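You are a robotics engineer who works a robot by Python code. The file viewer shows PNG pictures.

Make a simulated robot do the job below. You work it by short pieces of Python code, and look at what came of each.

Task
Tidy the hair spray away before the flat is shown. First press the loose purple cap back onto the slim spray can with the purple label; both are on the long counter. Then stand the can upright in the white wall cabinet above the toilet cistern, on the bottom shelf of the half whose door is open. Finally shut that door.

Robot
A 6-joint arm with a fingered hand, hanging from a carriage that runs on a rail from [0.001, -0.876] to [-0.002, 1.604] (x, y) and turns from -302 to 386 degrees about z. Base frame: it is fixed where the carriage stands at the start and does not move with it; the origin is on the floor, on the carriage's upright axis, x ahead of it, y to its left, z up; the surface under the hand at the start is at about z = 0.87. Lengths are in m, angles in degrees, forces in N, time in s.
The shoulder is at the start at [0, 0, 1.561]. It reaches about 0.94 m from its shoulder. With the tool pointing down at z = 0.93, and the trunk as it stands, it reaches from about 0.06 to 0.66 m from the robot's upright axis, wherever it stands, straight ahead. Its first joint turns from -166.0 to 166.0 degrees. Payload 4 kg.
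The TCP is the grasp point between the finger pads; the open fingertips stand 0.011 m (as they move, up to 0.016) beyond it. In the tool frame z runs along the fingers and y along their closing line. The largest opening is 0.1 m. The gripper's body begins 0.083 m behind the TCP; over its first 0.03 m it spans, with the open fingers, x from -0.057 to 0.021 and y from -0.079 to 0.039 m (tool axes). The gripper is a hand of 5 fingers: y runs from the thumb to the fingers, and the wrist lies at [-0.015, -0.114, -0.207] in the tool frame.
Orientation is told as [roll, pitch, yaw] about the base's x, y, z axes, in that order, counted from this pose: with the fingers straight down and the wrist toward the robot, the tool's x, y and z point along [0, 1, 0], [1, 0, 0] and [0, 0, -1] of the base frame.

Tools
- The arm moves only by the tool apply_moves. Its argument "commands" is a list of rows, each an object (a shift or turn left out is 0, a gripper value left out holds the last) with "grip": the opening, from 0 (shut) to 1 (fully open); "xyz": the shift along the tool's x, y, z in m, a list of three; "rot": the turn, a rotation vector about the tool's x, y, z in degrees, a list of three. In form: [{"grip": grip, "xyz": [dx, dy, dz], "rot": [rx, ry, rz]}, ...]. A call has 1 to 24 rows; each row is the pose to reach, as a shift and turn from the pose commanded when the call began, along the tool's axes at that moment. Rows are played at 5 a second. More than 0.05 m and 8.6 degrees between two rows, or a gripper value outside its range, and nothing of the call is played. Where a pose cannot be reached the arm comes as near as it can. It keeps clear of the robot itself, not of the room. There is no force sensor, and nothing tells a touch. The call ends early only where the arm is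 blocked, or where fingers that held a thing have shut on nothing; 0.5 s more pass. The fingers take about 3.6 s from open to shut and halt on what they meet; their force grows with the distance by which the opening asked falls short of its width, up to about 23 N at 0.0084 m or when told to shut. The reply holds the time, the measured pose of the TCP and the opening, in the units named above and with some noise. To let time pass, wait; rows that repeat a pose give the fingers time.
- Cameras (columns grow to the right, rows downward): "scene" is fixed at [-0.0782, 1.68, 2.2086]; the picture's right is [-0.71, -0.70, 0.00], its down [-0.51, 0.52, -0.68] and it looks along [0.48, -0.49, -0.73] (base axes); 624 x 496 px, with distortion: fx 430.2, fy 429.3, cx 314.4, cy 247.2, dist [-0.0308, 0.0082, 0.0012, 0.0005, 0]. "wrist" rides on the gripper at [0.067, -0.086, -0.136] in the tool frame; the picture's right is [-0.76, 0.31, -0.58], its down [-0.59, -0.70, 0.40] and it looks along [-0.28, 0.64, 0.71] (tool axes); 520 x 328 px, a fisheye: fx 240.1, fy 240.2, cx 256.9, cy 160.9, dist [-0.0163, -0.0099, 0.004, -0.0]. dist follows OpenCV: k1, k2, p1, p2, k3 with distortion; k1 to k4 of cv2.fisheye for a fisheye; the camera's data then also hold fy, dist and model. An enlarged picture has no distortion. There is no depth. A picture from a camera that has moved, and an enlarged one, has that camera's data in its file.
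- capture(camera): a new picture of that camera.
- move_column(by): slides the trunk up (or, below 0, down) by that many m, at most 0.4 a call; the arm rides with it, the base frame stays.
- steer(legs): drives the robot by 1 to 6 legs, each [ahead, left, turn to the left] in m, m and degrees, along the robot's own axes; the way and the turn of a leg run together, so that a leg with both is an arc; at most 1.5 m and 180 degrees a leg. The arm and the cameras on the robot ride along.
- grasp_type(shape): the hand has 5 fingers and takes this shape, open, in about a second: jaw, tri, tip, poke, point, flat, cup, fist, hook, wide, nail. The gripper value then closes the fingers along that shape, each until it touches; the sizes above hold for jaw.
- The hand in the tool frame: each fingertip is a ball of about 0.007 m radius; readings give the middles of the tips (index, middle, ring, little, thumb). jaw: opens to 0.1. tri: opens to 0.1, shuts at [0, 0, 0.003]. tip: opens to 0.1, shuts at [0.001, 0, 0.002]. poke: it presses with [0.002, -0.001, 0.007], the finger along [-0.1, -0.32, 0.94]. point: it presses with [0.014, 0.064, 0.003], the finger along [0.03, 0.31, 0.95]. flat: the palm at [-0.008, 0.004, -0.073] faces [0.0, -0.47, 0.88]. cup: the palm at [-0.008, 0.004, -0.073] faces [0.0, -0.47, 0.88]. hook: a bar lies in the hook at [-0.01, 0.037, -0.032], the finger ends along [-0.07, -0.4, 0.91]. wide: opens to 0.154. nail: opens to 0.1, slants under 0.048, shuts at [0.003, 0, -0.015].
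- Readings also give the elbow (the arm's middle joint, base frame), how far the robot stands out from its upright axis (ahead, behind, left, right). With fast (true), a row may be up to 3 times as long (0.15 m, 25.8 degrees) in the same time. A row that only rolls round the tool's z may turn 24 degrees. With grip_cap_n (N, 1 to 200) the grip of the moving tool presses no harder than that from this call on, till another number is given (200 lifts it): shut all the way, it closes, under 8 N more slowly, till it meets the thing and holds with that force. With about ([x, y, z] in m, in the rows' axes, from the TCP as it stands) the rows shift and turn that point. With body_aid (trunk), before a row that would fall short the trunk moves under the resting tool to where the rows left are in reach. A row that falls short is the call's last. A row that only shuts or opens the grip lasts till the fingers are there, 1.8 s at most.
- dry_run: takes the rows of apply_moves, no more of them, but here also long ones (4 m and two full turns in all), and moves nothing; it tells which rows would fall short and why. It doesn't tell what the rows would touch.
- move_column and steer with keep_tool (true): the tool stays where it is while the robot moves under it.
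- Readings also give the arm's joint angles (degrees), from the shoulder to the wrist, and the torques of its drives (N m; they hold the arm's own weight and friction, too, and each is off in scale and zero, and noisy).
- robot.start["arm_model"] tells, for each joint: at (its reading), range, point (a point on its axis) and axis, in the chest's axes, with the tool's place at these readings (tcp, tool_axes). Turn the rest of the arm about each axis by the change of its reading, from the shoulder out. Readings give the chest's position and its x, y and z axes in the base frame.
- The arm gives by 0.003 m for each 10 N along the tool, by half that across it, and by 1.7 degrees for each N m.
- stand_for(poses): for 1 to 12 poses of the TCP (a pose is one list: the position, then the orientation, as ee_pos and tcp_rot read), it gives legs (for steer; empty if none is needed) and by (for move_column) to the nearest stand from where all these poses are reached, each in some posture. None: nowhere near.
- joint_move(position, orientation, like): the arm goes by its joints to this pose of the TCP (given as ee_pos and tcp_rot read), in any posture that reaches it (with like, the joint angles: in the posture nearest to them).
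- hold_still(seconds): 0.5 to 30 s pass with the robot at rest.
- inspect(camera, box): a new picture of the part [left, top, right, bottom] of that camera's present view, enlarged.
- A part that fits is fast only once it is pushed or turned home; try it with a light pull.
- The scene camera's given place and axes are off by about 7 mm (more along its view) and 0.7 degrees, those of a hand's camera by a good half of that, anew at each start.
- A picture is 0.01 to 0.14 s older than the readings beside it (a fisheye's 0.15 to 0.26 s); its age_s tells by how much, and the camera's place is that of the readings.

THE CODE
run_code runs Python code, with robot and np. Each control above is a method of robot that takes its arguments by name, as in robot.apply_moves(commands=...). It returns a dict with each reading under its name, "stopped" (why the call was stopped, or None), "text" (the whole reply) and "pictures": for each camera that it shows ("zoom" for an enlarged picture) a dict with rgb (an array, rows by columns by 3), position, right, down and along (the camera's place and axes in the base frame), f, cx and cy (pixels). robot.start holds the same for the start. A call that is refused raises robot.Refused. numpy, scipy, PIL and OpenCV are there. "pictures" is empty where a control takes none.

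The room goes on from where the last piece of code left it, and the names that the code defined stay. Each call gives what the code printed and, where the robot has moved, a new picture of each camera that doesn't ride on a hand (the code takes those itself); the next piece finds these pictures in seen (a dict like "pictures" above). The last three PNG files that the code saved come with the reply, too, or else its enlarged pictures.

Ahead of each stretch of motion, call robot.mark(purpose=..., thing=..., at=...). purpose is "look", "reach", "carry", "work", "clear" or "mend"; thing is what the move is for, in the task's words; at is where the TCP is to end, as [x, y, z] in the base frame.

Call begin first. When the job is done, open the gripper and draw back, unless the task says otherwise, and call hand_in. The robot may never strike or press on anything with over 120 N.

Request:
begin()

```text
The code runs in /workdir/runs/start0.
t: 0.0
ee_pos: [0.4616, -0.1315, 1.225]
tcp_rot: [0.1, 0.0, 0.0]
gripper_width: 0.0998
shape: jaw
fingertips: [[0.006, 0.055, -0.0002], [-0.0109, 0.0577, 0.0037], [-0.0282, 0.0577, -0.0003], [-0.0433, 0.053, -0.0213], [0.0, -0.0577, 0.0032]]
joint angles: [16.1, 16.7, 0.0, 123.2, 34.9, -106.9, -46.6]
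joint torques: [-0.35, 15.87, 0.62, 5.35, -0.24, 0.79, 0.09]
elbow: [0.1389, -0.038, 1.2154]
trunk travel left (down, up): [-0.513, 0.087]
robot x, y, heading: [-0.0005, 0.0014, 0.1]
stands out: [0.531, 0.094, 0.108, 0.201]
chest position: [-0.0001, -0.0012, 1.5608]
chest axes: [[1.0, 0.0, 0.0], [0.0, 1.0, 0.0], [0.0, 0.0, 1.0]]
at 0 s; pictures: scene
```

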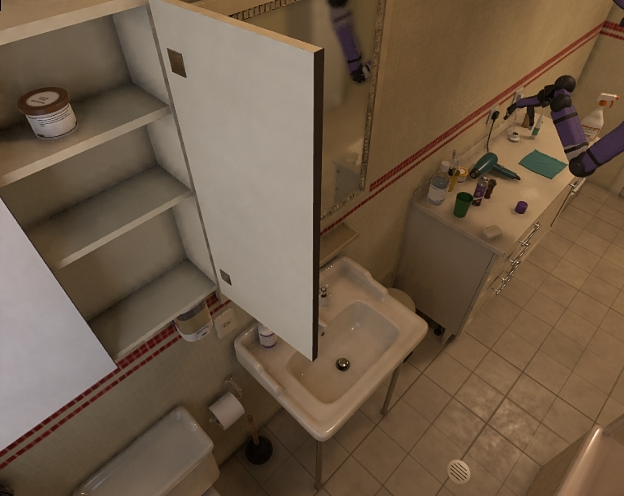

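```python
from PIL import Image
import json
print({k:v for k,v in robot.start.items() if k not in('pictures',)})
print(robot.start['pictures'].keys())
def save(p,name,scale=1):
    im=Image.fromarray(np.asarray(p['rgb']).astype(np.uint8))
    if scale!=1: im=im.resize((int(im.width*scale),int(im.height*scale)),Image.LANCZOS)
    im.save(name)
def meta(p): return {k:v for k,v in p.items() if k!='rgb'}
S0=robot.start['pictures']['scene']; print(meta(S0))
r=robot.inspect(camera='scene',box=[420,130,560,250]); Z1=r['pictures']['zoom']; save(Z1,'z1.png'); print(meta(Z1), Z1['rgb'].shape)
r=robot.capture(camera='wrist'); W0=r['pictures']['wrist']; save(W0,'w0.png',2); print(meta(W0)); print(r['text'])
save(S0,'s0.png',2)
```

```text
{'stopped': None, 'text': 't: 0.0\nee_pos: [0.4616, -0.1315, 1.225]\ntcp_rot: [0.1, 0.0, 0.0]\ngripper_width: 0.0998\nshape: jaw\nfingertips: [[0.006, 0.055, -0.0002], [-0.0109, 0.0577, 0.0037], [-0.0282, 0.0577, -0.0003], [-0.0433, 0.053, -0.0213], [0.0, -0.0577, 0.0032]]\njoint angles: [16.1, 16.7, 0.0, 123.2, 34.9, -106.9, -46.6]\njoint torques: [-0.35, 15.87, 0.62, 5.35, -0.24, 0.79, 0.09]\nelbow: [0.1389, -0.038, 1.2154]\ntrunk travel left (down, up): [-0.513, 0.087]\nrobot x, y, heading: [-0.0005, 0.0014, 0.1]\nstands out: [0.531, 0.094, 0.108, 0.201]\nchest position: [-0.0001, -0.0012, 1.5608]\nchest axes: [[1.0, 0.0, 0.0], [0.0, 1.0, 0.0], [0.0, 0.0, 1.0]]', 't': 0.0, 'ee_pos': [0.4616, -0.1315, 1.225], 'tcp_rot': [0.1, 0.0, 0.0], 'gripper_width': 0.0998, 'shape': 'jaw', 'fingertips': [[0.006, 0.055, -0.0002], [-0.0109, 0.0577, 0.0037], [-0.0282, 0.0577, -0.0003], [-0.0433, 0.053, -0.0213], [0.0, -0.0577, 0.0032]], 'joint angles': [16.1, 16.7, 0.0, 123.2, 34.9, -106.9, -46.6], 'joint torques': [-0.35, 15.87, 0.62, 5.35, -0.24, 0.79, 0.09],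 'elbow': [0.1389, -0.038, 1.2154], 'trunk travel left (down, up)': [-0.513, 0.087], 'robot x, y, heading': [-0.0005, 0.0014, 0.1], 'stands out': [0.531, 0.094, 0.108, 0.201], 'chest position': [-0.0001, -0.0012, 1.5608], 'chest axes': [[1.0, 0.0, 0.0], [0.0, 1.0, 0.0], [0.0, 0.0, 1.0]], 'arm_model': {'at': [16.1, 16.67, 0.0, 123.22, 34.85, -106.91, -46.65], 'range': [[-164.0, 164.0], [-66.0, 124.0], [0.0, 0.0], [2.0, 147.0], [-84.0, 84.0], [-115.0, 115.0], [-172.0, 172.0]], 'point': [[0.0, 0.0, 0.1028], [0.0, 0.0, 0.0], [0.0307, -0.0089, -0.1066], [0.1368, -0.0395, -0.3448], [0.3189, -0.092, -0.1779], [0.3462, -0.1464, -0.1289], [0.3883, -0.1464, -0.1848]], 'axis': [[0.0, 0.0, -1.0], [-0.2772, -0.9608, 0.0], [0.0, 0.0, 0.0], [-0.2772, -0.9608, 0.0], [0.7349, -0.2121, -0.6442], [-0.5812, -0.6864, -0.4371], [0.6015, -0.0006, -0.7989]], 'slides': [False, False, False, False, False, False, False], 'tcp': [0.4604, -0.1315, -0.3359], 'tool_axes': [[0.0004, 1.0, -0.0004], [1.0, -0.0004, -0.0004], [-0.0004, -0.0004, -1.0]]}}
dict_keys(['scene', 'wrist'])
{'position': array([-0.0782,  1.68  ,  2.2086]), 'right': array([-0.714 , -0.7001,  0.    ]), 'down': array([-0.5129,  0.5231, -0.6807]), 'along': array([ 0.4766, -0.4861, -0.7325]), 'f': 430.2, 'cx': 314.4, 'cy': 247.2, 'fy': 429.3, 'dist': array([-0.0308,  0.0082,  0.0012,  0.0005,  0.    ]), 'model': 'radial', 'age_s': 0.101}
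{'position': array([-0.0782,  1.68  ,  2.2086]), 'right': array([-0.714 , -0.7001,  0.    ]), 'down': array([-0.5129,  0.5231, -0.6807]), 'along': array([ 0.4766, -0.4861, -0.7325]), 'f': 1754.1, 'cx': -410.2, 'cy': 485.2, 'age_s': 0.101} (497, 624, 3)
{'position': array([ 0.3746, -0.0638,  1.3602]), 'right': array([ 0.3053, -0.757 ,  0.5777]), 'down': array([-0.7033, -0.5883, -0.3991]), 'along': array([ 0.642 , -0.2845, -0.7119]), 'f': 240.1, 'cx': 256.9, 'cy': 160.9, 'fy': 240.2, 'dist': array([-0.0163, -0.0099,  0.004 , -0.    ]), 'model': 'fisheye', 'age_s': 0.222}
taken
at 0 s; pictures: z1.png, w0.png, s0.png
```

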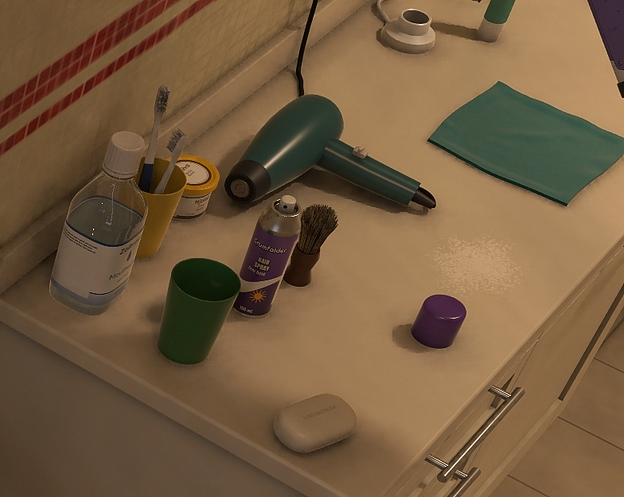

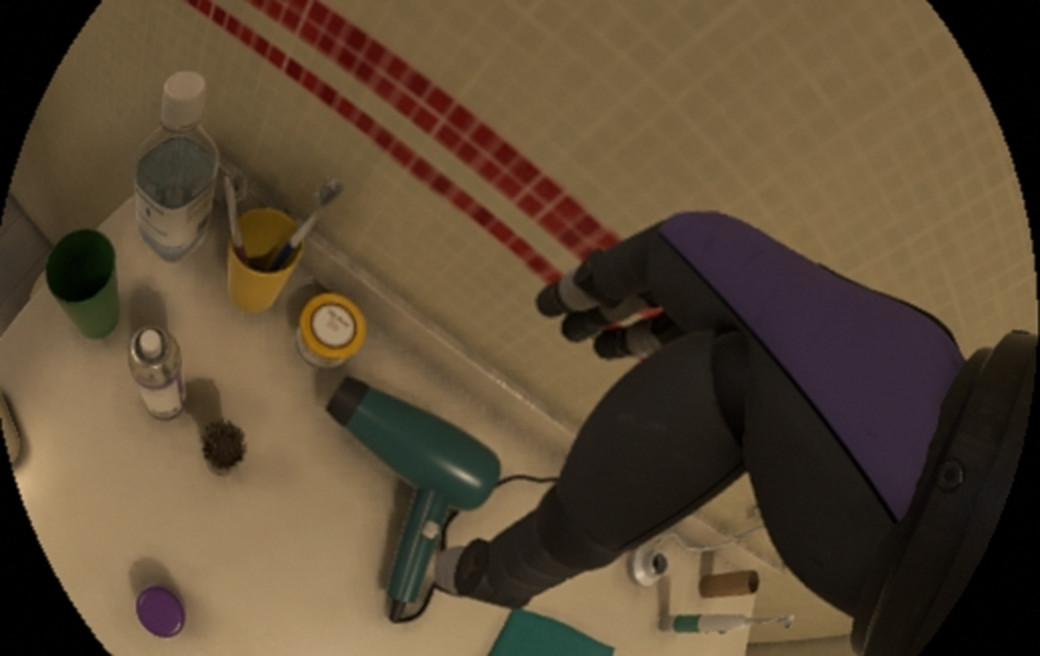

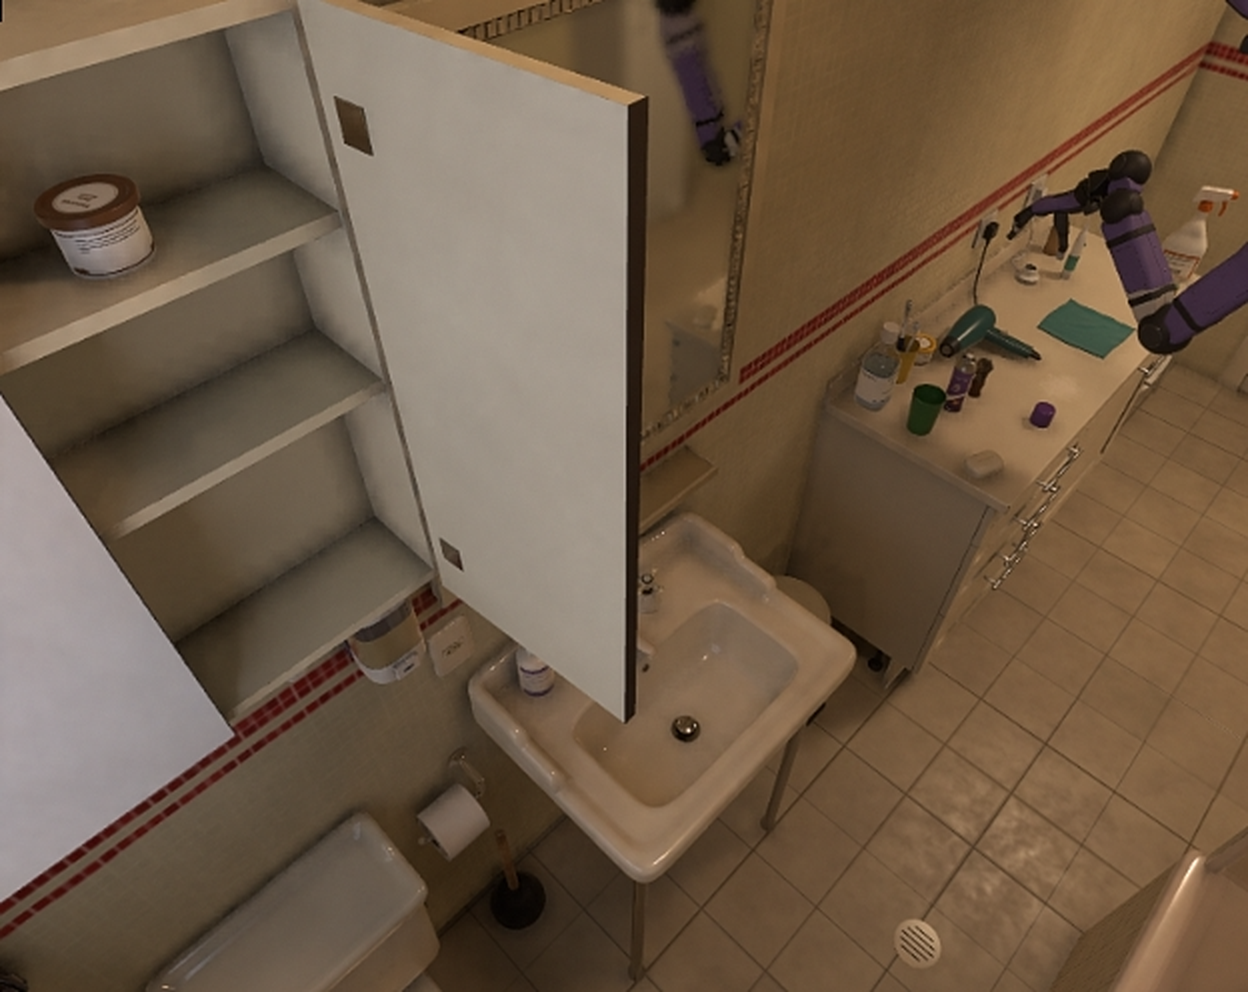

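```python
import cv2
from scipy.spatial.transform import Rotation as Rot
def ray(p,u,v):
    f=p['f']; fy=p.get('fy',f)
    K=np.array([[f,0,p['cx']],[0,fy,p['cy']],[0,0,1.]])
    pt=np.array([[[u,v]]],float)
    if p.get('model')=='fisheye':
        xy=cv2.fisheye.undistortPoints(pt,K,np.array(p['dist'],float).reshape(4,1))[0,0]
    elif 'dist' in p:
        xy=cv2.undistortPoints(pt,K,np.array(p['dist'],float))[0,0]
    else: xy=[(u-p['cx'])/f,(v-p['cy'])/fy]
    d=np.array(p['right'])*xy[0]+np.array(p['down'])*xy[1]+np.array(p['along'])
    return np.array(p['position'],float),d/np.linalg.norm(d)
def proj(p,X):
    X=np.atleast_2d(X)-np.array(p['position'])
    Rm=np.array([p['right'],p['down'],p['along']])
    c=X@np.linalg.inv(Rm)
    f=p['f']; fy=p.get('fy',f)
    if p.get('model')=='fisheye':
        rr=np.hypot(c[:,0],c[:,1]); th=np.arctan2(rr,c[:,2]); k=p['dist']
        td=th*(1+k[0]*th**2+k[1]*th**4+k[2]*th**6+k[3]*th**8)
        return np.c_[p['cx']+f*td*c[:,0]/rr,p['cy']+fy*td*c[:,1]/rr]
    K=np.array([[f,0,p['cx']],[0,fy,p['cy']],[0,0,1.]])
    return cv2.projectPoints(c.reshape(-1,1,3),np.zeros(3),np.zeros(3),K,np.array(p.get('dist',np.zeros(5)),float))[0][:,0]
def onplane(p,u,v,val,ax=2):
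    o,d=ray(p,u,v); return o+d*(val-o[ax])/d[ax]
def tri(*obs):
    A=np.zeros((3,3));b=np.zeros(3);rs=[]
    for p,u,v in obs:
        o,d=ray(p,u,v);M=np.eye(3)-np.outer(d,d);A+=M;b+=M@o;rs.append((o,M))
    X=np.linalg.solve(A,b)
    return X,[round(float(np.linalg.norm(M@(X-o))),4) for o,M in rs]
def zoom(cam,box,name=None):
    p=robot.inspect(camera=cam,box=[int(b) for b in box])['pictures']['zoom']
    if name: save(p,name)
    return p
np.set_printoptions(precision=4,suppress=True)
Za=zoom('scene',[458,160,538,224],None); save(Za,'za.png',2)
Zb=zoom('wrist',[30,140,140,250]); save(Zb,'zb.png',2)
Zc=zoom('wrist',[45,272,115,328]); save(Zc,'zc.png',2)
for z in (Za,Zb,Zc): print(meta(z),z['rgb'].shape)
```

```text
{'position': array([-0.0782,  1.68  ,  2.2086]), 'right': array([-0.714 , -0.7001,  0.    ]), 'down': array([-0.5129,  0.5231, -0.6807]), 'along': array([ 0.4766, -0.4861, -0.7325]), 'f': 3288.7, 'cx': -1100.9, 'cy': 675.5, 'age_s': 0.101} (497, 624, 3)
{'position': array([ 0.3746, -0.0638,  1.3602]), 'right': array([ 0.3053, -0.757 ,  0.5777]), 'down': array([-0.7033, -0.5883, -0.3991]), 'along': array([ 0.642 , -0.2845, -0.7119]), 'f': 493.5, 'cx': 783.3, 'cy': 139.0, 'age_s': 0.222} (520, 520, 3)
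{'position': array([ 0.3746, -0.0638,  1.3602]), 'right': array([ 0.3053, -0.757 ,  0.5777]), 'down': array([-0.7033, -0.5883, -0.3991]), 'along': array([ 0.642 , -0.2845, -0.7119]), 'f': 333.5, 'cx': 715.0, 'cy': -195.4, 'age_s': 0.222} (520, 520, 3)
at 0 s; pictures: za.png, zb.png, zc.png
```

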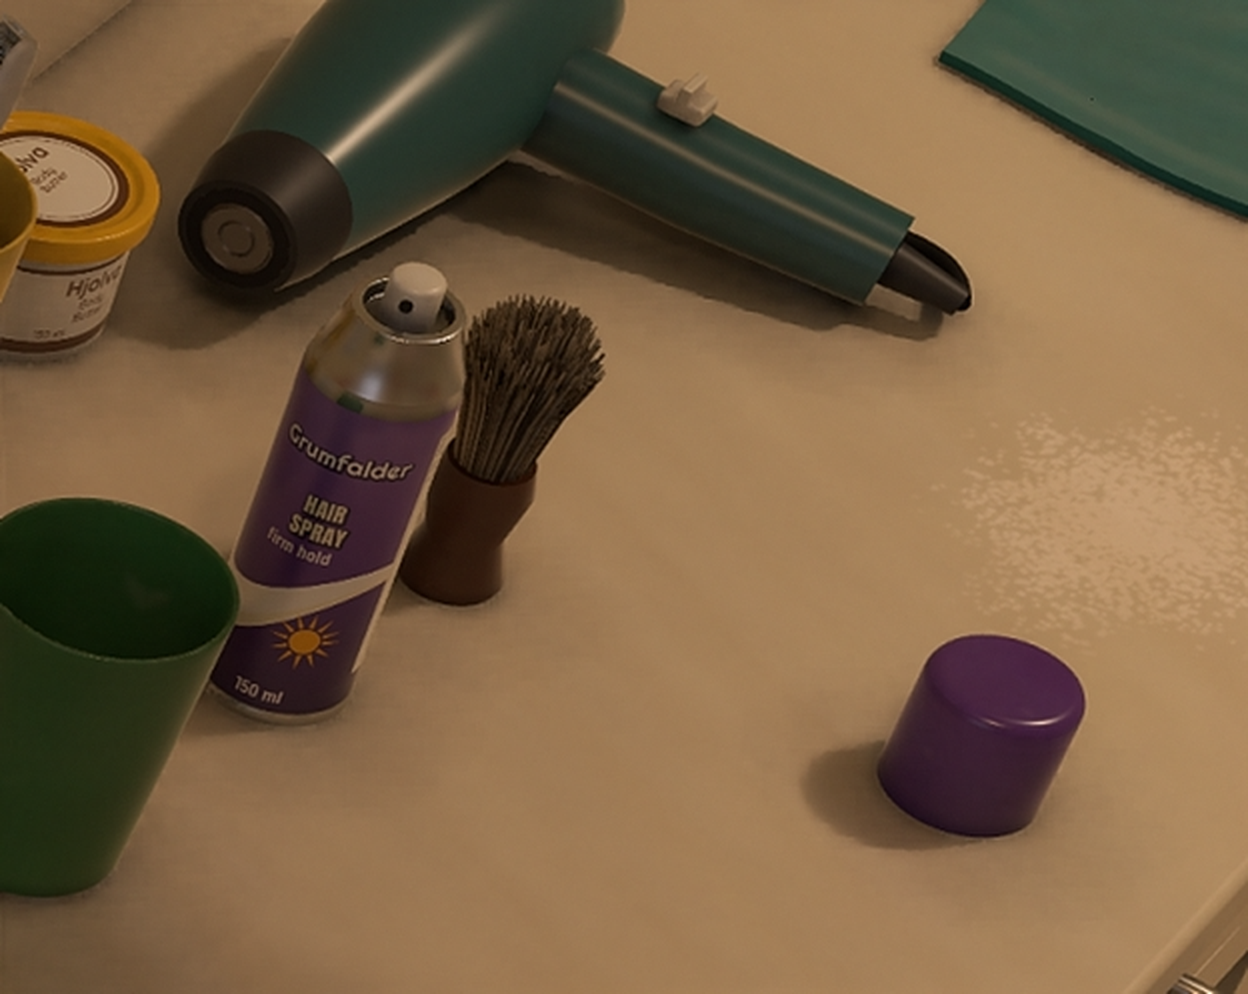

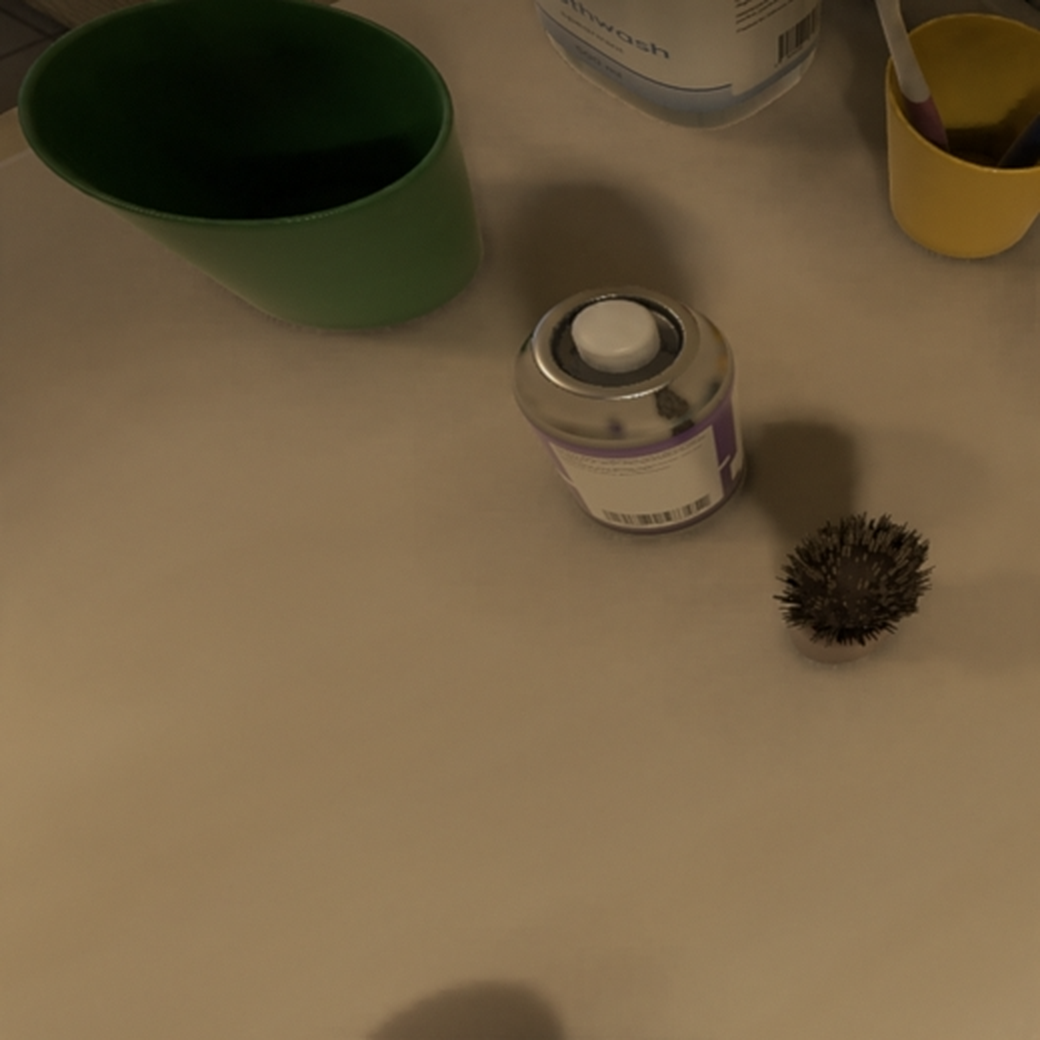

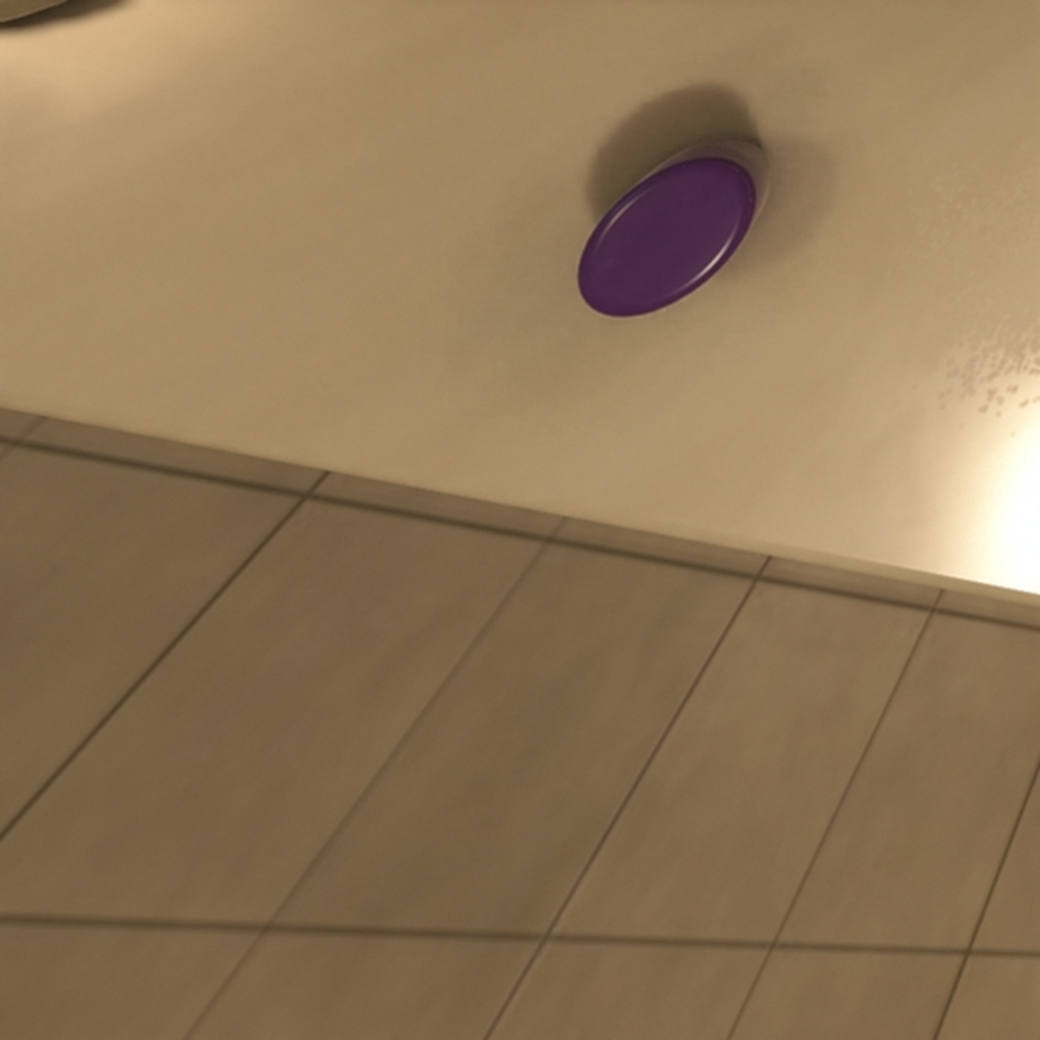

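```python
h=lambda a:(a+0.5)/2-0.5
print('nozzle',tri((Za,h(419),h(280)),(Zb,h(615),h(327))))
print('cap top',tri((Za,h(1004),h(683)),(Zc,h(667),h(235))))
print('brush top',tri((Za,h(535),h(335)),(Zb,h(855),h(575))))
print('green top',tri((Z1,205,280),(Zb,h(245),h(102))))
print('butter',tri((Za,h(55),h(178)),(W0,h(332),h(325))))
for z in (0.86,0.87,0.88):
    print(z,'cap base',onplane(Za,h(957),h(780),z),'can base',onplane(Za,h(282),h(676),z),onplane(Zb,h(657),h(470),z))
Zd=zoom('scene',[60,180,260,400]); save(Zd,'zd.png',2)
Ze=zoom('scene',[0,0,340,270]); save(Ze,'ze.png',2)
Zf=zoom('scene',[180,240,360,380]); save(Zf,'zf.png',2)
```

```text
nozzle (array([0.4548, 0.047 , 1.0154]), [0.0035, 0.0035])
cap top (array([ 0.2782, -0.0558,  0.9009]), [0.0, 0.0])
brush top (array([ 0.4413, -0.0365,  0.954 ]), [0.0018, 0.0018])
green top (array([0.4711, 0.1685, 0.9648]), [0.0037, 0.0037])
butter (array([ 0.6111, -0.0568,  0.9162]), [0.005, 0.005])
0.86 cap base [ 0.2789 -0.0579  0.86  ] can base [0.4504 0.0433 0.86  ] [0.4594 0.0495 0.86  ]
0.87 cap base [ 0.2763 -0.045   0.87  ] can base [0.4465 0.0554 0.87  ] [0.4577 0.0472 0.87  ]
0.88 cap base [ 0.2736 -0.0321  0.88  ] can base [0.4425 0.0676 0.88  ] [0.456  0.0449 0.88  ]
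at 0 s; pictures: zd.png, ze.png, zf.png
```

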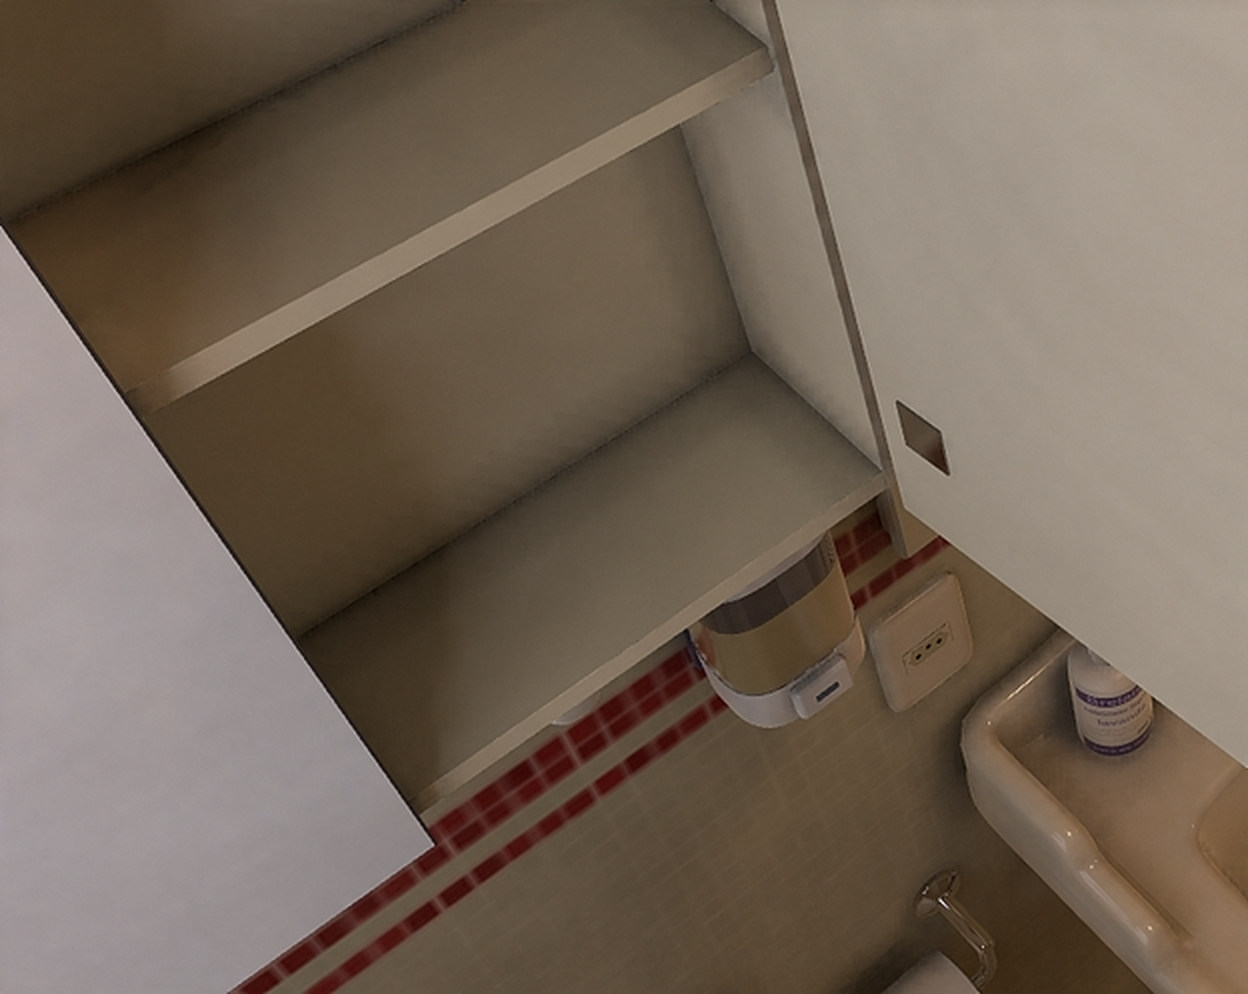

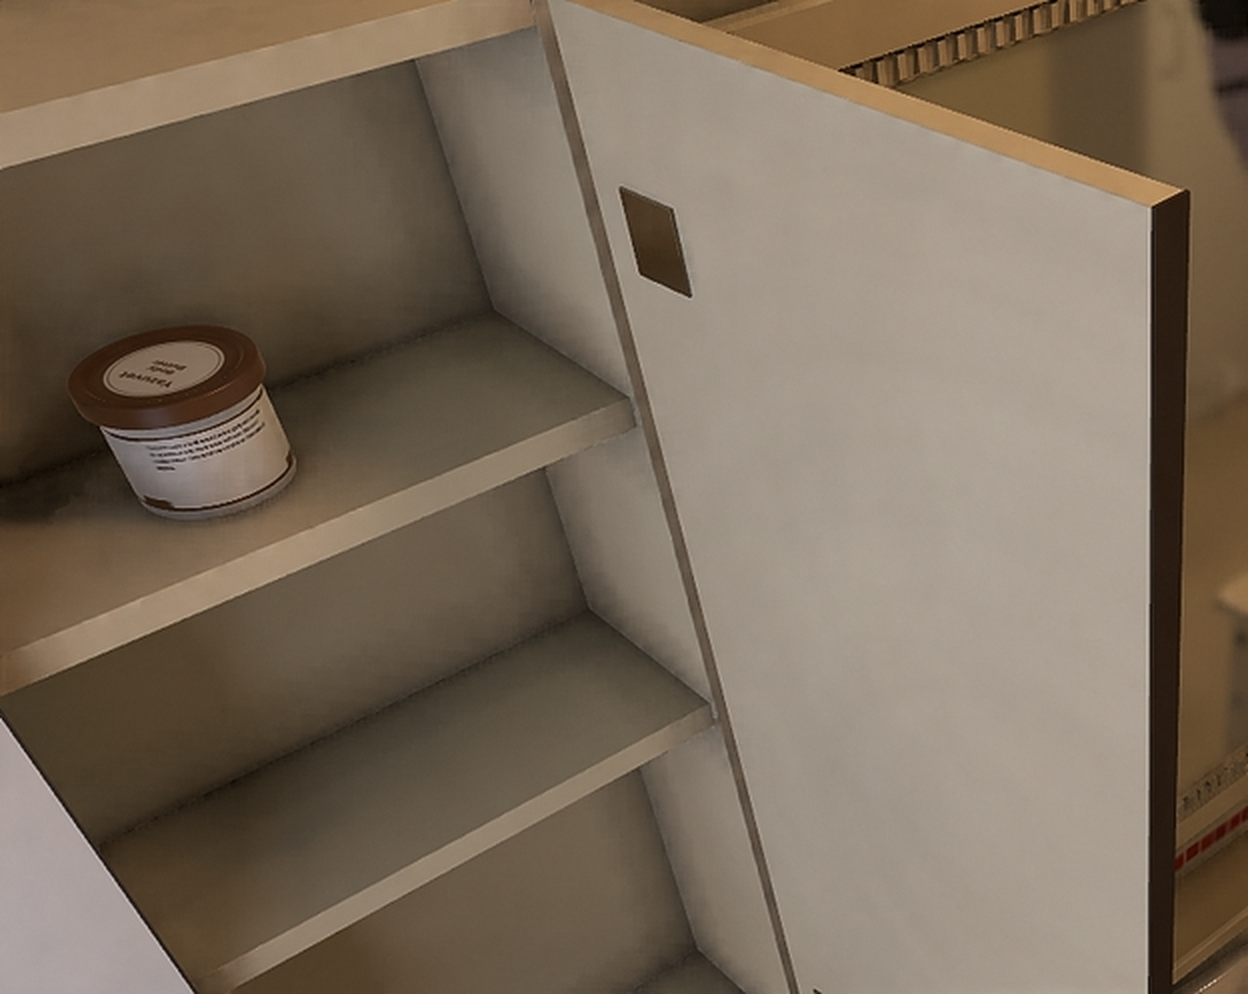

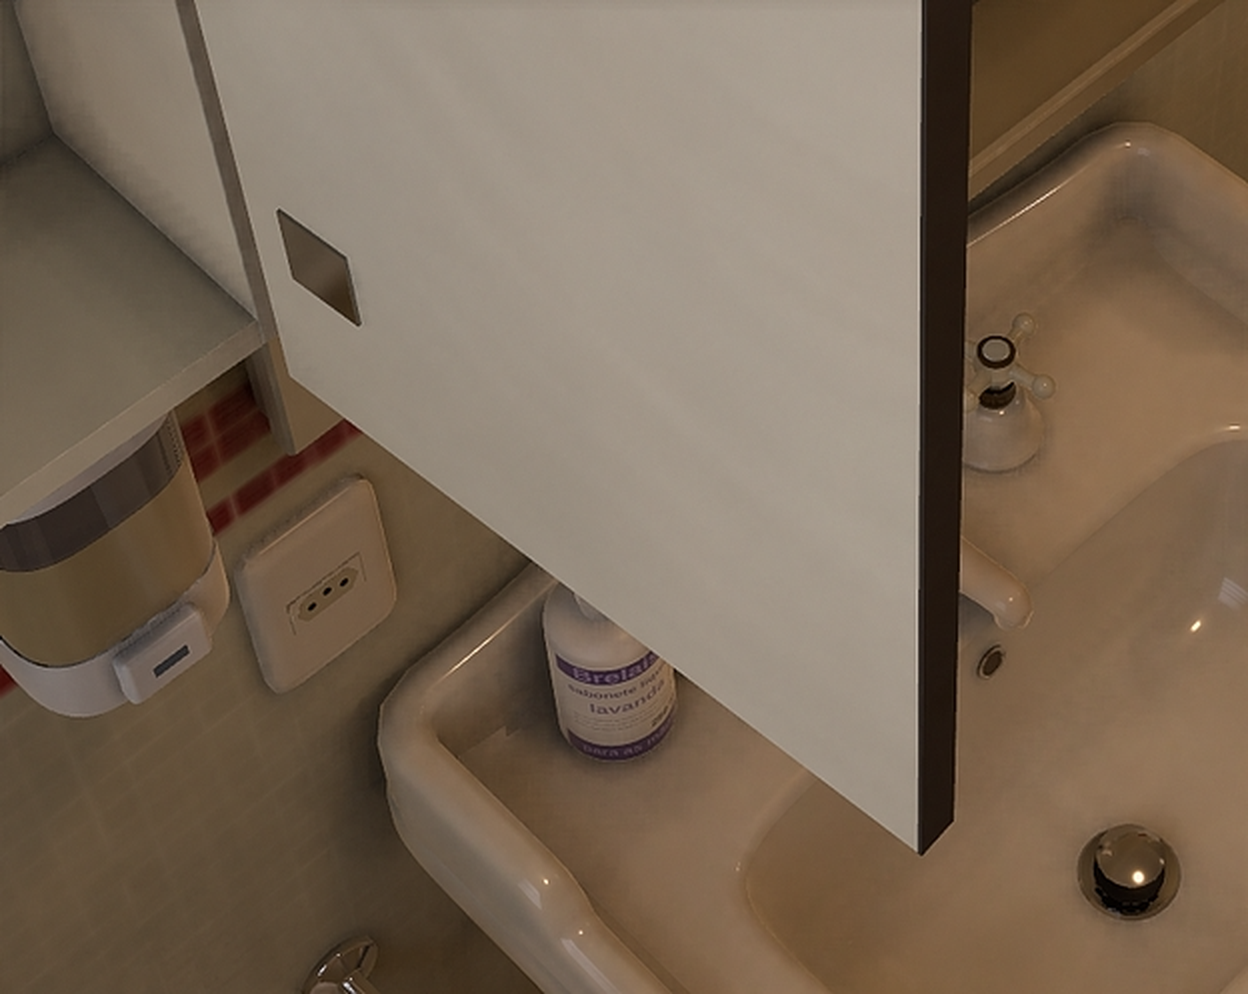

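```python
# thin red stripe: line along y
def line_xz(obs):
    A=[];b=[]
    for p,u,v in obs:
        o,d=ray(p,u,v); n=np.array([d[2],-d[0]]); n/=np.linalg.norm(n); A.append(n); b.append(n@o[[0,2]])
    A=np.array(A);b=np.array(b);s=np.linalg.lstsq(A,b,rcond=None)[0]; return s,A@s-b
print(line_xz([(W0,h(205),h(8)),(W0,h(400),h(155)),(W0,h(540),h(268)),(S0,h(800),h(364)),(S0,h(1000),h(215)),(Zd,h(600),h(785)),(Zd,h(900),h(569))]))
for xw in (0.68,0.70,0.72):
    print('xw',xw)
    c=onplane(Zd,h(752),h(350),xw,0); print(' back corner',c,'back edge left',onplane(Zd,h(300),h(637),xw,0))
    z=c[2]
    fr=onplane(Zd,h(882),h(470),z)
    print(' front right',fr,'front left',onplane(Zd,h(412),h(797),z))
    print(' shelf2 front top',onplane(Zd,h(765),h(45),fr[0],0),'bottom',onplane(Zd,h(773),h(70),fr[0],0),onplane(Zd,h(140),h(417),fr[0],0))
    hb=onplane(Zf,h(290),h(376),fr[0]-0.005,0); print(' door hinge bottom',hb)
    fe=onplane(Zf,h(920),h(855),hb[2]);print(' door free bottom',fe,onplane(Zf,h(953),h(821),hb[2]))
    print(' door free top',onplane(Ze,h(1152),h(207),fe[0],0))
    print(' closed door corner',onplane(Zd,h(435),h(846),hb[2]))
print('counter corners',onplane(S0,h(1005),h(505),0.865),onplane(S0,h(826),h(402),0.865),onplane(S0,h(1140),h(338),0.865))
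```

```text
(array([0.6434, 1.1305]), array([ 0.0011, -0.0011, -0.0012, -0.0108, -0.0089,  0.0114,  0.0096]))
xw 0.68
 back corner [0.68   1.3814 1.3688] back edge left [0.68   1.6577 1.3683]
 front right [0.5536 1.3818 1.3688] front left [0.5538 1.6617 1.3688]
 shelf2 front top [0.5536 1.3826 1.6713] bottom [0.5536 1.3821 1.6567] [0.5536 1.6628 1.6579]
 door hinge bottom [0.5486 1.377  1.3341]
 door free bottom [0.2493 1.352  1.3341] [0.2501 1.3359 1.3341]
 door free top [0.2493 1.3471 2.0147]
 closed door corner [0.547  1.666  1.3341]
xw 0.7
 back corner [0.7    1.3735 1.3467] back edge left [0.7    1.6571 1.3462]
 front right [0.5702 1.3739 1.3467] front left [0.5704 1.6612 1.3467]
 shelf2 front top [0.5702 1.3748 1.6571] bottom [0.5702 1.3742 1.6422] [0.5702 1.6623 1.6434]
 door hinge bottom [0.5652 1.3689 1.3108]
 door free bottom [0.258  1.3433 1.3108] [0.2588 1.3268 1.3108]
 door free top [0.258  1.3383 2.0096]
 closed door corner [0.5636 1.6656 1.3108]
xw 0.72
 back corner [0.72   1.3656 1.3245] back edge left [0.72   1.6565 1.324 ]
 front right [0.5869 1.3661 1.3245] front left [0.5871 1.6607 1.3245]
 shelf2 front top [0.5869 1.367  1.6429] bottom [0.5869 1.3664 1.6276] [0.5869 1.6618 1.6288]
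 door hinge bottom [0.5819 1.3609 1.2876]
 door free bottom [0.2667 1.3346 1.2876] [0.2676 1.3176 1.2876]
 door free top [0.2667 1.3294 2.0044]
 closed door corner [0.5803 1.6652 1.2876]
counter corners [0.2073 0.2513 0.865 ] [0.674  0.2455 0.865 ] [ 0.2394 -0.542   0.865 ]
at 0 s; pictures: none, as the robot has not moved
```

```python
from scipy.optimize import least_squares
AM=robot.start['arm_model']
Q0=np.array(AM['at']);PT=np.array(AM['point']);AX=np.array(AM['axis']);RG=np.array(AM['range'])
R0=np.array([[0,1,0],[1,0,0],[0,0,-1.]]).T
def rpy2R(r): return Rot.from_euler('xyz',r,degrees=True).as_matrix()@R0
def R2rpy(R): return Rot.from_matrix(R@R0.T).as_euler('xyz',degrees=True)
def Rz(a): return Rot.from_euler('z',a,degrees=True).as_matrix()
def Ry(a): return Rot.from_euler('y',a,degrees=True).as_matrix()
def Rx(a): return Rot.from_euler('x',a,degrees=True).as_matrix()
IDX=[0,1,3,4,5,6]
def fk(q,chest=(0,0,1.561),head=0):
    R=Rz(head);t=np.array(chest,float);pts=[]
    for i in range(7):
        pts.append(R@PT[i]+t)
        if i==2: continue
        Ri=Rot.from_rotvec(AX[i]/np.linalg.norm(AX[i])*np.radians(q[i]-Q0[i])).as_matrix()
        t=t+R@(PT[i]-Ri@PT[i]);R=R@Ri
    TA=Rot.from_matrix(np.array(AM['tool_axes']).T).as_matrix()
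    return R@np.array(AM['tcp'])+t,R@TA,np.array(pts)
def ik(p,R,q0,chest=(0,0,1.561),head=0):
    def f(x):
        q=np.zeros(7);q[IDX]=x;pp,RR,_=fk(q,chest,head)
        return np.r_[pp-p,0.2*Rot.from_matrix(RR@R.T).as_rotvec()]
    x0=np.clip(np.array(q0,float)[IDX],RG[IDX,0]+.01,RG[IDX,1]-.01)
    s=least_squares(f,x0,bounds=(RG[IDX,0],RG[IDX,1]),x_scale=50)
    q=np.zeros(7);q[IDX]=s.x
    return q,float(np.linalg.norm(s.fun))
def side(yaw,pitch):  # fingers along yaw, pitched down, index finger on top
    return Rz(yaw)@Ry(pitch)@np.array([[0,0,1],[0,-1,0],[1,0,0.]]).T
print(fk(Q0))
for yaw in (40,20,0,-30,-60,-90):
    for p in ([0.278,-0.056,0.89],[0.455,0.047,1.06],[0.455,0.047,1.01]):
        q,e=ik(np.array(p),rpy2R([0,0,yaw]),Q0);print(yaw,p,q.round(0),round(e,4),fk(q)[2][3])
for cy in (0,0.2,0.4):
  for yaw in (0,15):
    for pitch in (0,20,40):
        q,e=ik(np.array([0.455,0.047,0.96]),side(yaw,pitch),Q0,(0,cy,1.561));print('side',cy,yaw,pitch,q.round(0),round(e,4),fk(q,(0,cy,1.561))[2][[3,5,6]].ravel())
```

```text
(array([ 0.4604, -0.1315,  1.2251]), array([[ 0.0004,  1.    , -0.0004],
       [ 1.    , -0.0004, -0.0004],
       [-0.0004, -0.0004, -1.    ]]), array([[ 0.    ,  0.    ,  1.6638],
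       [ 0.    ,  0.    ,  1.561 ],
       [ 0.0307, -0.0089,  1.4544],
       [ 0.1368, -0.0395,  1.2162],
       [ 0.3189, -0.092 ,  1.3831],
       [ 0.3462, -0.1464,  1.4321],
       [ 0.3883, -0.1464,  1.3762]]))
40 [0.278, -0.056, 0.89] [  16.    1.    0.   93.   84. -115. -144.] 0.0936 [ 0.0407 -0.0116  1.1904]
40 [0.455, 0.047, 1.06] [  -7.   16.    0.  100.   84. -107. -113.] 0.0329 [0.1397 0.0179 1.2156]
40 [0.455, 0.047, 1.01] [  -8.   17.    0.   94.   84. -105. -114.] 0.0622 [0.1441 0.0212 1.2175]
20 [0.278, -0.056, 0.89] [  11.   -2.    0.  100.   84. -106. -117.] 0.1137 [ 0.0262 -0.0049  1.1889]
20 [0.455, 0.047, 1.06] [-13.  13.   0. 106.  84. -92. -90.] 0.0352 [0.1176 0.0279 1.2081]
20 [0.455, 0.047, 1.01] [-15.  14.   0.  99.  84. -90. -89.] 0.0639 [0.1218 0.0323 1.2099]
0 [0.278, -0.056, 0.89] [ 35. -26.   0. 102. -27. -41. -11.] 0.0 [-0.1033  0.0723  1.2099]
0 [0.455, 0.047, 1.06] [-10.  -2.   0. 112.  21. -73. -12.] 0.0 [0.0254 0.0045 1.1888]
0 [0.455, 0.047, 1.01] [ -8.  -4.   0. 105.  11. -64.  -4.] 0.0 [0.0145 0.002  1.1882]
-30 [0.278, -0.056, 0.89] [ -9. -26.   0. 102.  31. -41.  12.] 0.0 [-0.1289 -0.0214  1.2116]
-30 [0.455, 0.047, 1.06] [-27.   8.   0. 103.  84. -60. -34.] 0.0093 [0.0819 0.0409 1.1994]
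-30 [0.455, 0.047, 1.01] [-27.   6.   0.  96.  73. -58. -20.] 0.0 [0.0696 0.0348 1.1962]
-60 [0.278, -0.056, 0.89] [-31. -15.   0.  92.  74. -51.  20.] 0.0 [-0.0508 -0.0301  1.1927]
-60 [0.455, 0.047, 1.06] [-28.   9.   0.  95.  84. -54.  -6.] 0.0583 [0.0869 0.0455 1.2011]
-60 [0.455, 0.047, 1.01] [-29.  13.   0.  83.  84. -54.   0.] 0.0338 [0.1046 0.0573 1.2075]
-90 [0.278, -0.056, 0.89] [-26.  -6.   0.  82.  84. -58.  34.] 0.0288 [-0.0029 -0.0014  1.188 ]
-90 [0.455, 0.047, 1.06] [-25.  14.   0.  83.  84. -57.  22.] 0.1084 [0.115  0.0545 1.2103]
-90 [0.455, 0.047, 1.01] [-30.  54.   0.   2.  84. -58.  47.] 0.0364 [0.2789 0.1595 1.3714]
side 0 0 0 [-47.  19.   0.  15.  81.   4. 145.] 0.0269 [0.1045 0.1138 1.2214 0.2386 0.1459 0.9821 0.2963 0.1068 0.9751]
side 0 0 20 [-47.   9.   0.  46.  77. -10. 113.] 0.0 [0.0648 0.0692 1.2002 0.2554 0.1612 1.0167 0.3079 0.1192 0.9976]
side 0 0 40 [-43.   6.   0.  67.  77. -29.  83.] 0.0 [0.0561 0.0518 1.1958 0.2868 0.1612 1.0816 0.3296 0.1192 1.0456]
side 0 15 0 [-42.  13.   0.  19.  73.  21. 144.] 0.0085 [0.0888 0.0792 1.2074 0.2236 0.0994 0.9572 0.2888 0.0741 0.9549]
side 0 15 20 [-40.  -4.   0.  66.  59.  -2. 103.] 0.0 [0.0079 0.0065 1.1881 0.2326 0.1057 1.0167 0.2943 0.0786 0.9976]
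side 0 15 40 [-37.  -5.   0.  81.  60. -25.  77.] 0.0 [0.0059 0.0044 1.188  0.263  0.1138 1.0816 0.3152 0.0843 1.0456]
side 0.2 0 0 [ -6.   9.   0.  27.  58.  36. 133.] 0.0 [0.0969 0.2108 1.2009 0.248  0.1613 0.9451 0.3039 0.1192 0.945 ]
side 0.2 0 20 [-2. -7.  0. 71. 39.  4. 95.] 0.0 [-0.0076  0.1996  1.188   0.2554  0.1612  1.0167  0.3079  0.1192  0.9976]
side 0.2 0 40 [ -3.  -7.   0.  84.  43. -22.  74.] 0.0 [-0.0059  0.1997  1.188   0.2868  0.1612  1.0816  0.3296  0.1192  1.0456]
side 0.2 15 0 [24. -2.  0. 51. -3. 41. 88.] 0.0 [0.0207 0.1908 1.1886 0.2255 0.1038 0.945  0.2904 0.0776 0.945 ]
side 0.2 15 20 [ 21. -10.   0.  75.   2.   9.  79.] 0.0 [-0.0282  0.211   1.1892  0.2326  0.1057  1.0167  0.2943  0.0786  0.9976]
side 0.2 15 40 [ 14. -11.   0.  88.  14. -19.  67.] 0.0 [-0.0324  0.2082  1.1895  0.263   0.1138  1.0816  0.3152  0.0843  1.0456]
side 0.4 0 0 [ 47.  23.   0.  14. -16.  51.  77.] 0.0037 [0.1206 0.2696 1.2329 0.248  0.1636 0.9502 0.3036 0.1211 0.9493]
side 0.4 0 20 [44.  5.  0. 58. -5. 10. 75.] 0.0 [0.0517 0.3495 1.195  0.2554 0.1612 1.0167 0.3079 0.1192 0.9976]
side 0.4 0 40 [ 39.   4.   0.  73.   5. -18.  65.] 0.0 [0.0491 0.3606 1.1933 0.2868 0.1612 1.0816 0.3296 0.1192 1.0456]
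side 0.4 15 0 [ 59.  23.   0.  18. -43.  35.  58.] 0.025 [0.0923 0.2446 1.2347 0.2262 0.1231 0.978  0.2893 0.0935 0.972 ]
side 0.4 15 20 [ 58.  13.   0.  47. -34.   9.  61.] 0.0 [0.0628 0.2984 1.2076 0.2326 0.1057 1.0167 0.2943 0.0786 0.9976]
side 0.4 15 40 [ 51.   7.   0.  69. -19. -18.  58.] 0.0 [0.0522 0.3349 1.1974 0.263  0.1138 1.0816 0.3152 0.0843 1.0456]
at 0 s; pictures: none, as the robot has not moved
```

```python
def circ(c,r,n=120,axis=None):
    a=np.linspace(0,2*np.pi,n,endpoint=False)
    if axis is None: e1,e2=np.array([1,0,0.]),np.array([0,1,0.])
    else:
        axis=np.array(axis,float)/np.linalg.norm(axis);e1=np.cross([0,1,0],axis);e1/=np.linalg.norm(e1);e2=np.cross(axis,e1)
    return np.array(c)+r*(np.outer(np.cos(a),e1)+np.outer(np.sin(a),e2))
def overlay(p,curves,name,s=2,closed=True):
    im=cv2.resize(np.asarray(p['rgb']).astype(np.uint8),None,fx=s,fy=s,interpolation=cv2.INTER_CUBIC)
    im=np.ascontiguousarray((255*(im/255.)**0.7).astype(np.uint8))
    for c in curves:
        uv=(proj(p,c)+0.5)*s-0.5
        cv2.polylines(im,[np.round(uv*16).astype(np.int32)],closed,(0,255,0),1,cv2.LINE_AA,4)
    Image.fromarray(im).save(name)
def purple(p,seed):
    im=cv2.resize(np.asarray(p['rgb']).astype(np.float32),None,fx=4,fy=4,interpolation=cv2.INTER_CUBIC)
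    m=(cv2.GaussianBlur(im[...,2]-im[...,1],(0,0),2)>-5).astype(np.uint8)
    n,l=cv2.connectedComponents(m);m=(l==l[int(seed[1]*4),int(seed[0]*4)]).astype(np.uint8)
    c=max(cv2.findContours(m,cv2.RETR_EXTERNAL,cv2.CHAIN_APPROX_NONE)[0],key=len)[:,0]
    return (c[::6]+0.5)/4-0.5
def sil_res(p,pts,X):
    hull=cv2.convexHull(proj(p,X).astype(np.float32))
    return np.array([cv2.pointPolygonTest(hull,(float(u),float(v)),True) for u,v in pts])
ca=purple(Za,(490,380));cc=purple(Zc,(333,118))
def capm(x,y,z0,r,H,rt=None):
    rt=r if rt is None else rt
    return [circ([x,y,z0],r),circ([x,y,z0+H-0.003],rt),circ([x,y,z0+H-0.0009],rt-0.0009),circ([x,y,z0+H],rt-0.003)]
s=least_squares(lambda v:np.r_[sil_res(Za,ca,np.vstack(capm(*v))),sil_res(Zc,cc,np.vstack(capm(*v)))],[0.278,-0.056,0.863,0.0225,0.04,0.0225],diff_step=None,jac='3-point',loss='soft_l1') if False else None
def fit(fun,x0,eps=2e-4,**k):
    x0=np.array(x0,float);eps=np.ones(len(x0))*eps
    def J(x): return np.array([(fun(x+e*d)-fun(x-e*d))/(2*e) for e,d in zip(eps,np.eye(len(x)))]).T
    return least_squares(fun,x0,jac=J,loss='soft_l1',x_scale=eps,**k)
s=fit(lambda v:np.r_[sil_res(Za,ca,np.vstack(capm(*v))),sil_res(Zc,cc,np.vstack(capm(*v)))],[0.278,-0.056,0.863,0.0225,0.04,0.0225])
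print(s.x,np.std(s.fun))
cx,cy=0.4505,0.046
overlay(Za,capm(*s.x)+[circ([cx,cy,0.862],0.0215),circ([cx,cy,0.979],0.0225),circ([cx,cy,1.003],0.0145),circ([cx,cy,1.015],0.0075)],'za.png')
cx,cy=0.4582,0.0478
overlay(Zb,[circ([cx,cy,0.862],0.0215),circ([cx,cy,0.979],0.0225),circ([cx,cy,1.003],0.0145),circ([cx,cy,1.015],0.0075)],'zb.png')
```

```text
[ 0.2779 -0.0563  0.858   0.0215  0.0435  0.0229] 1.0380146844617426
at 0 s; pictures: za.png, zb.png
```

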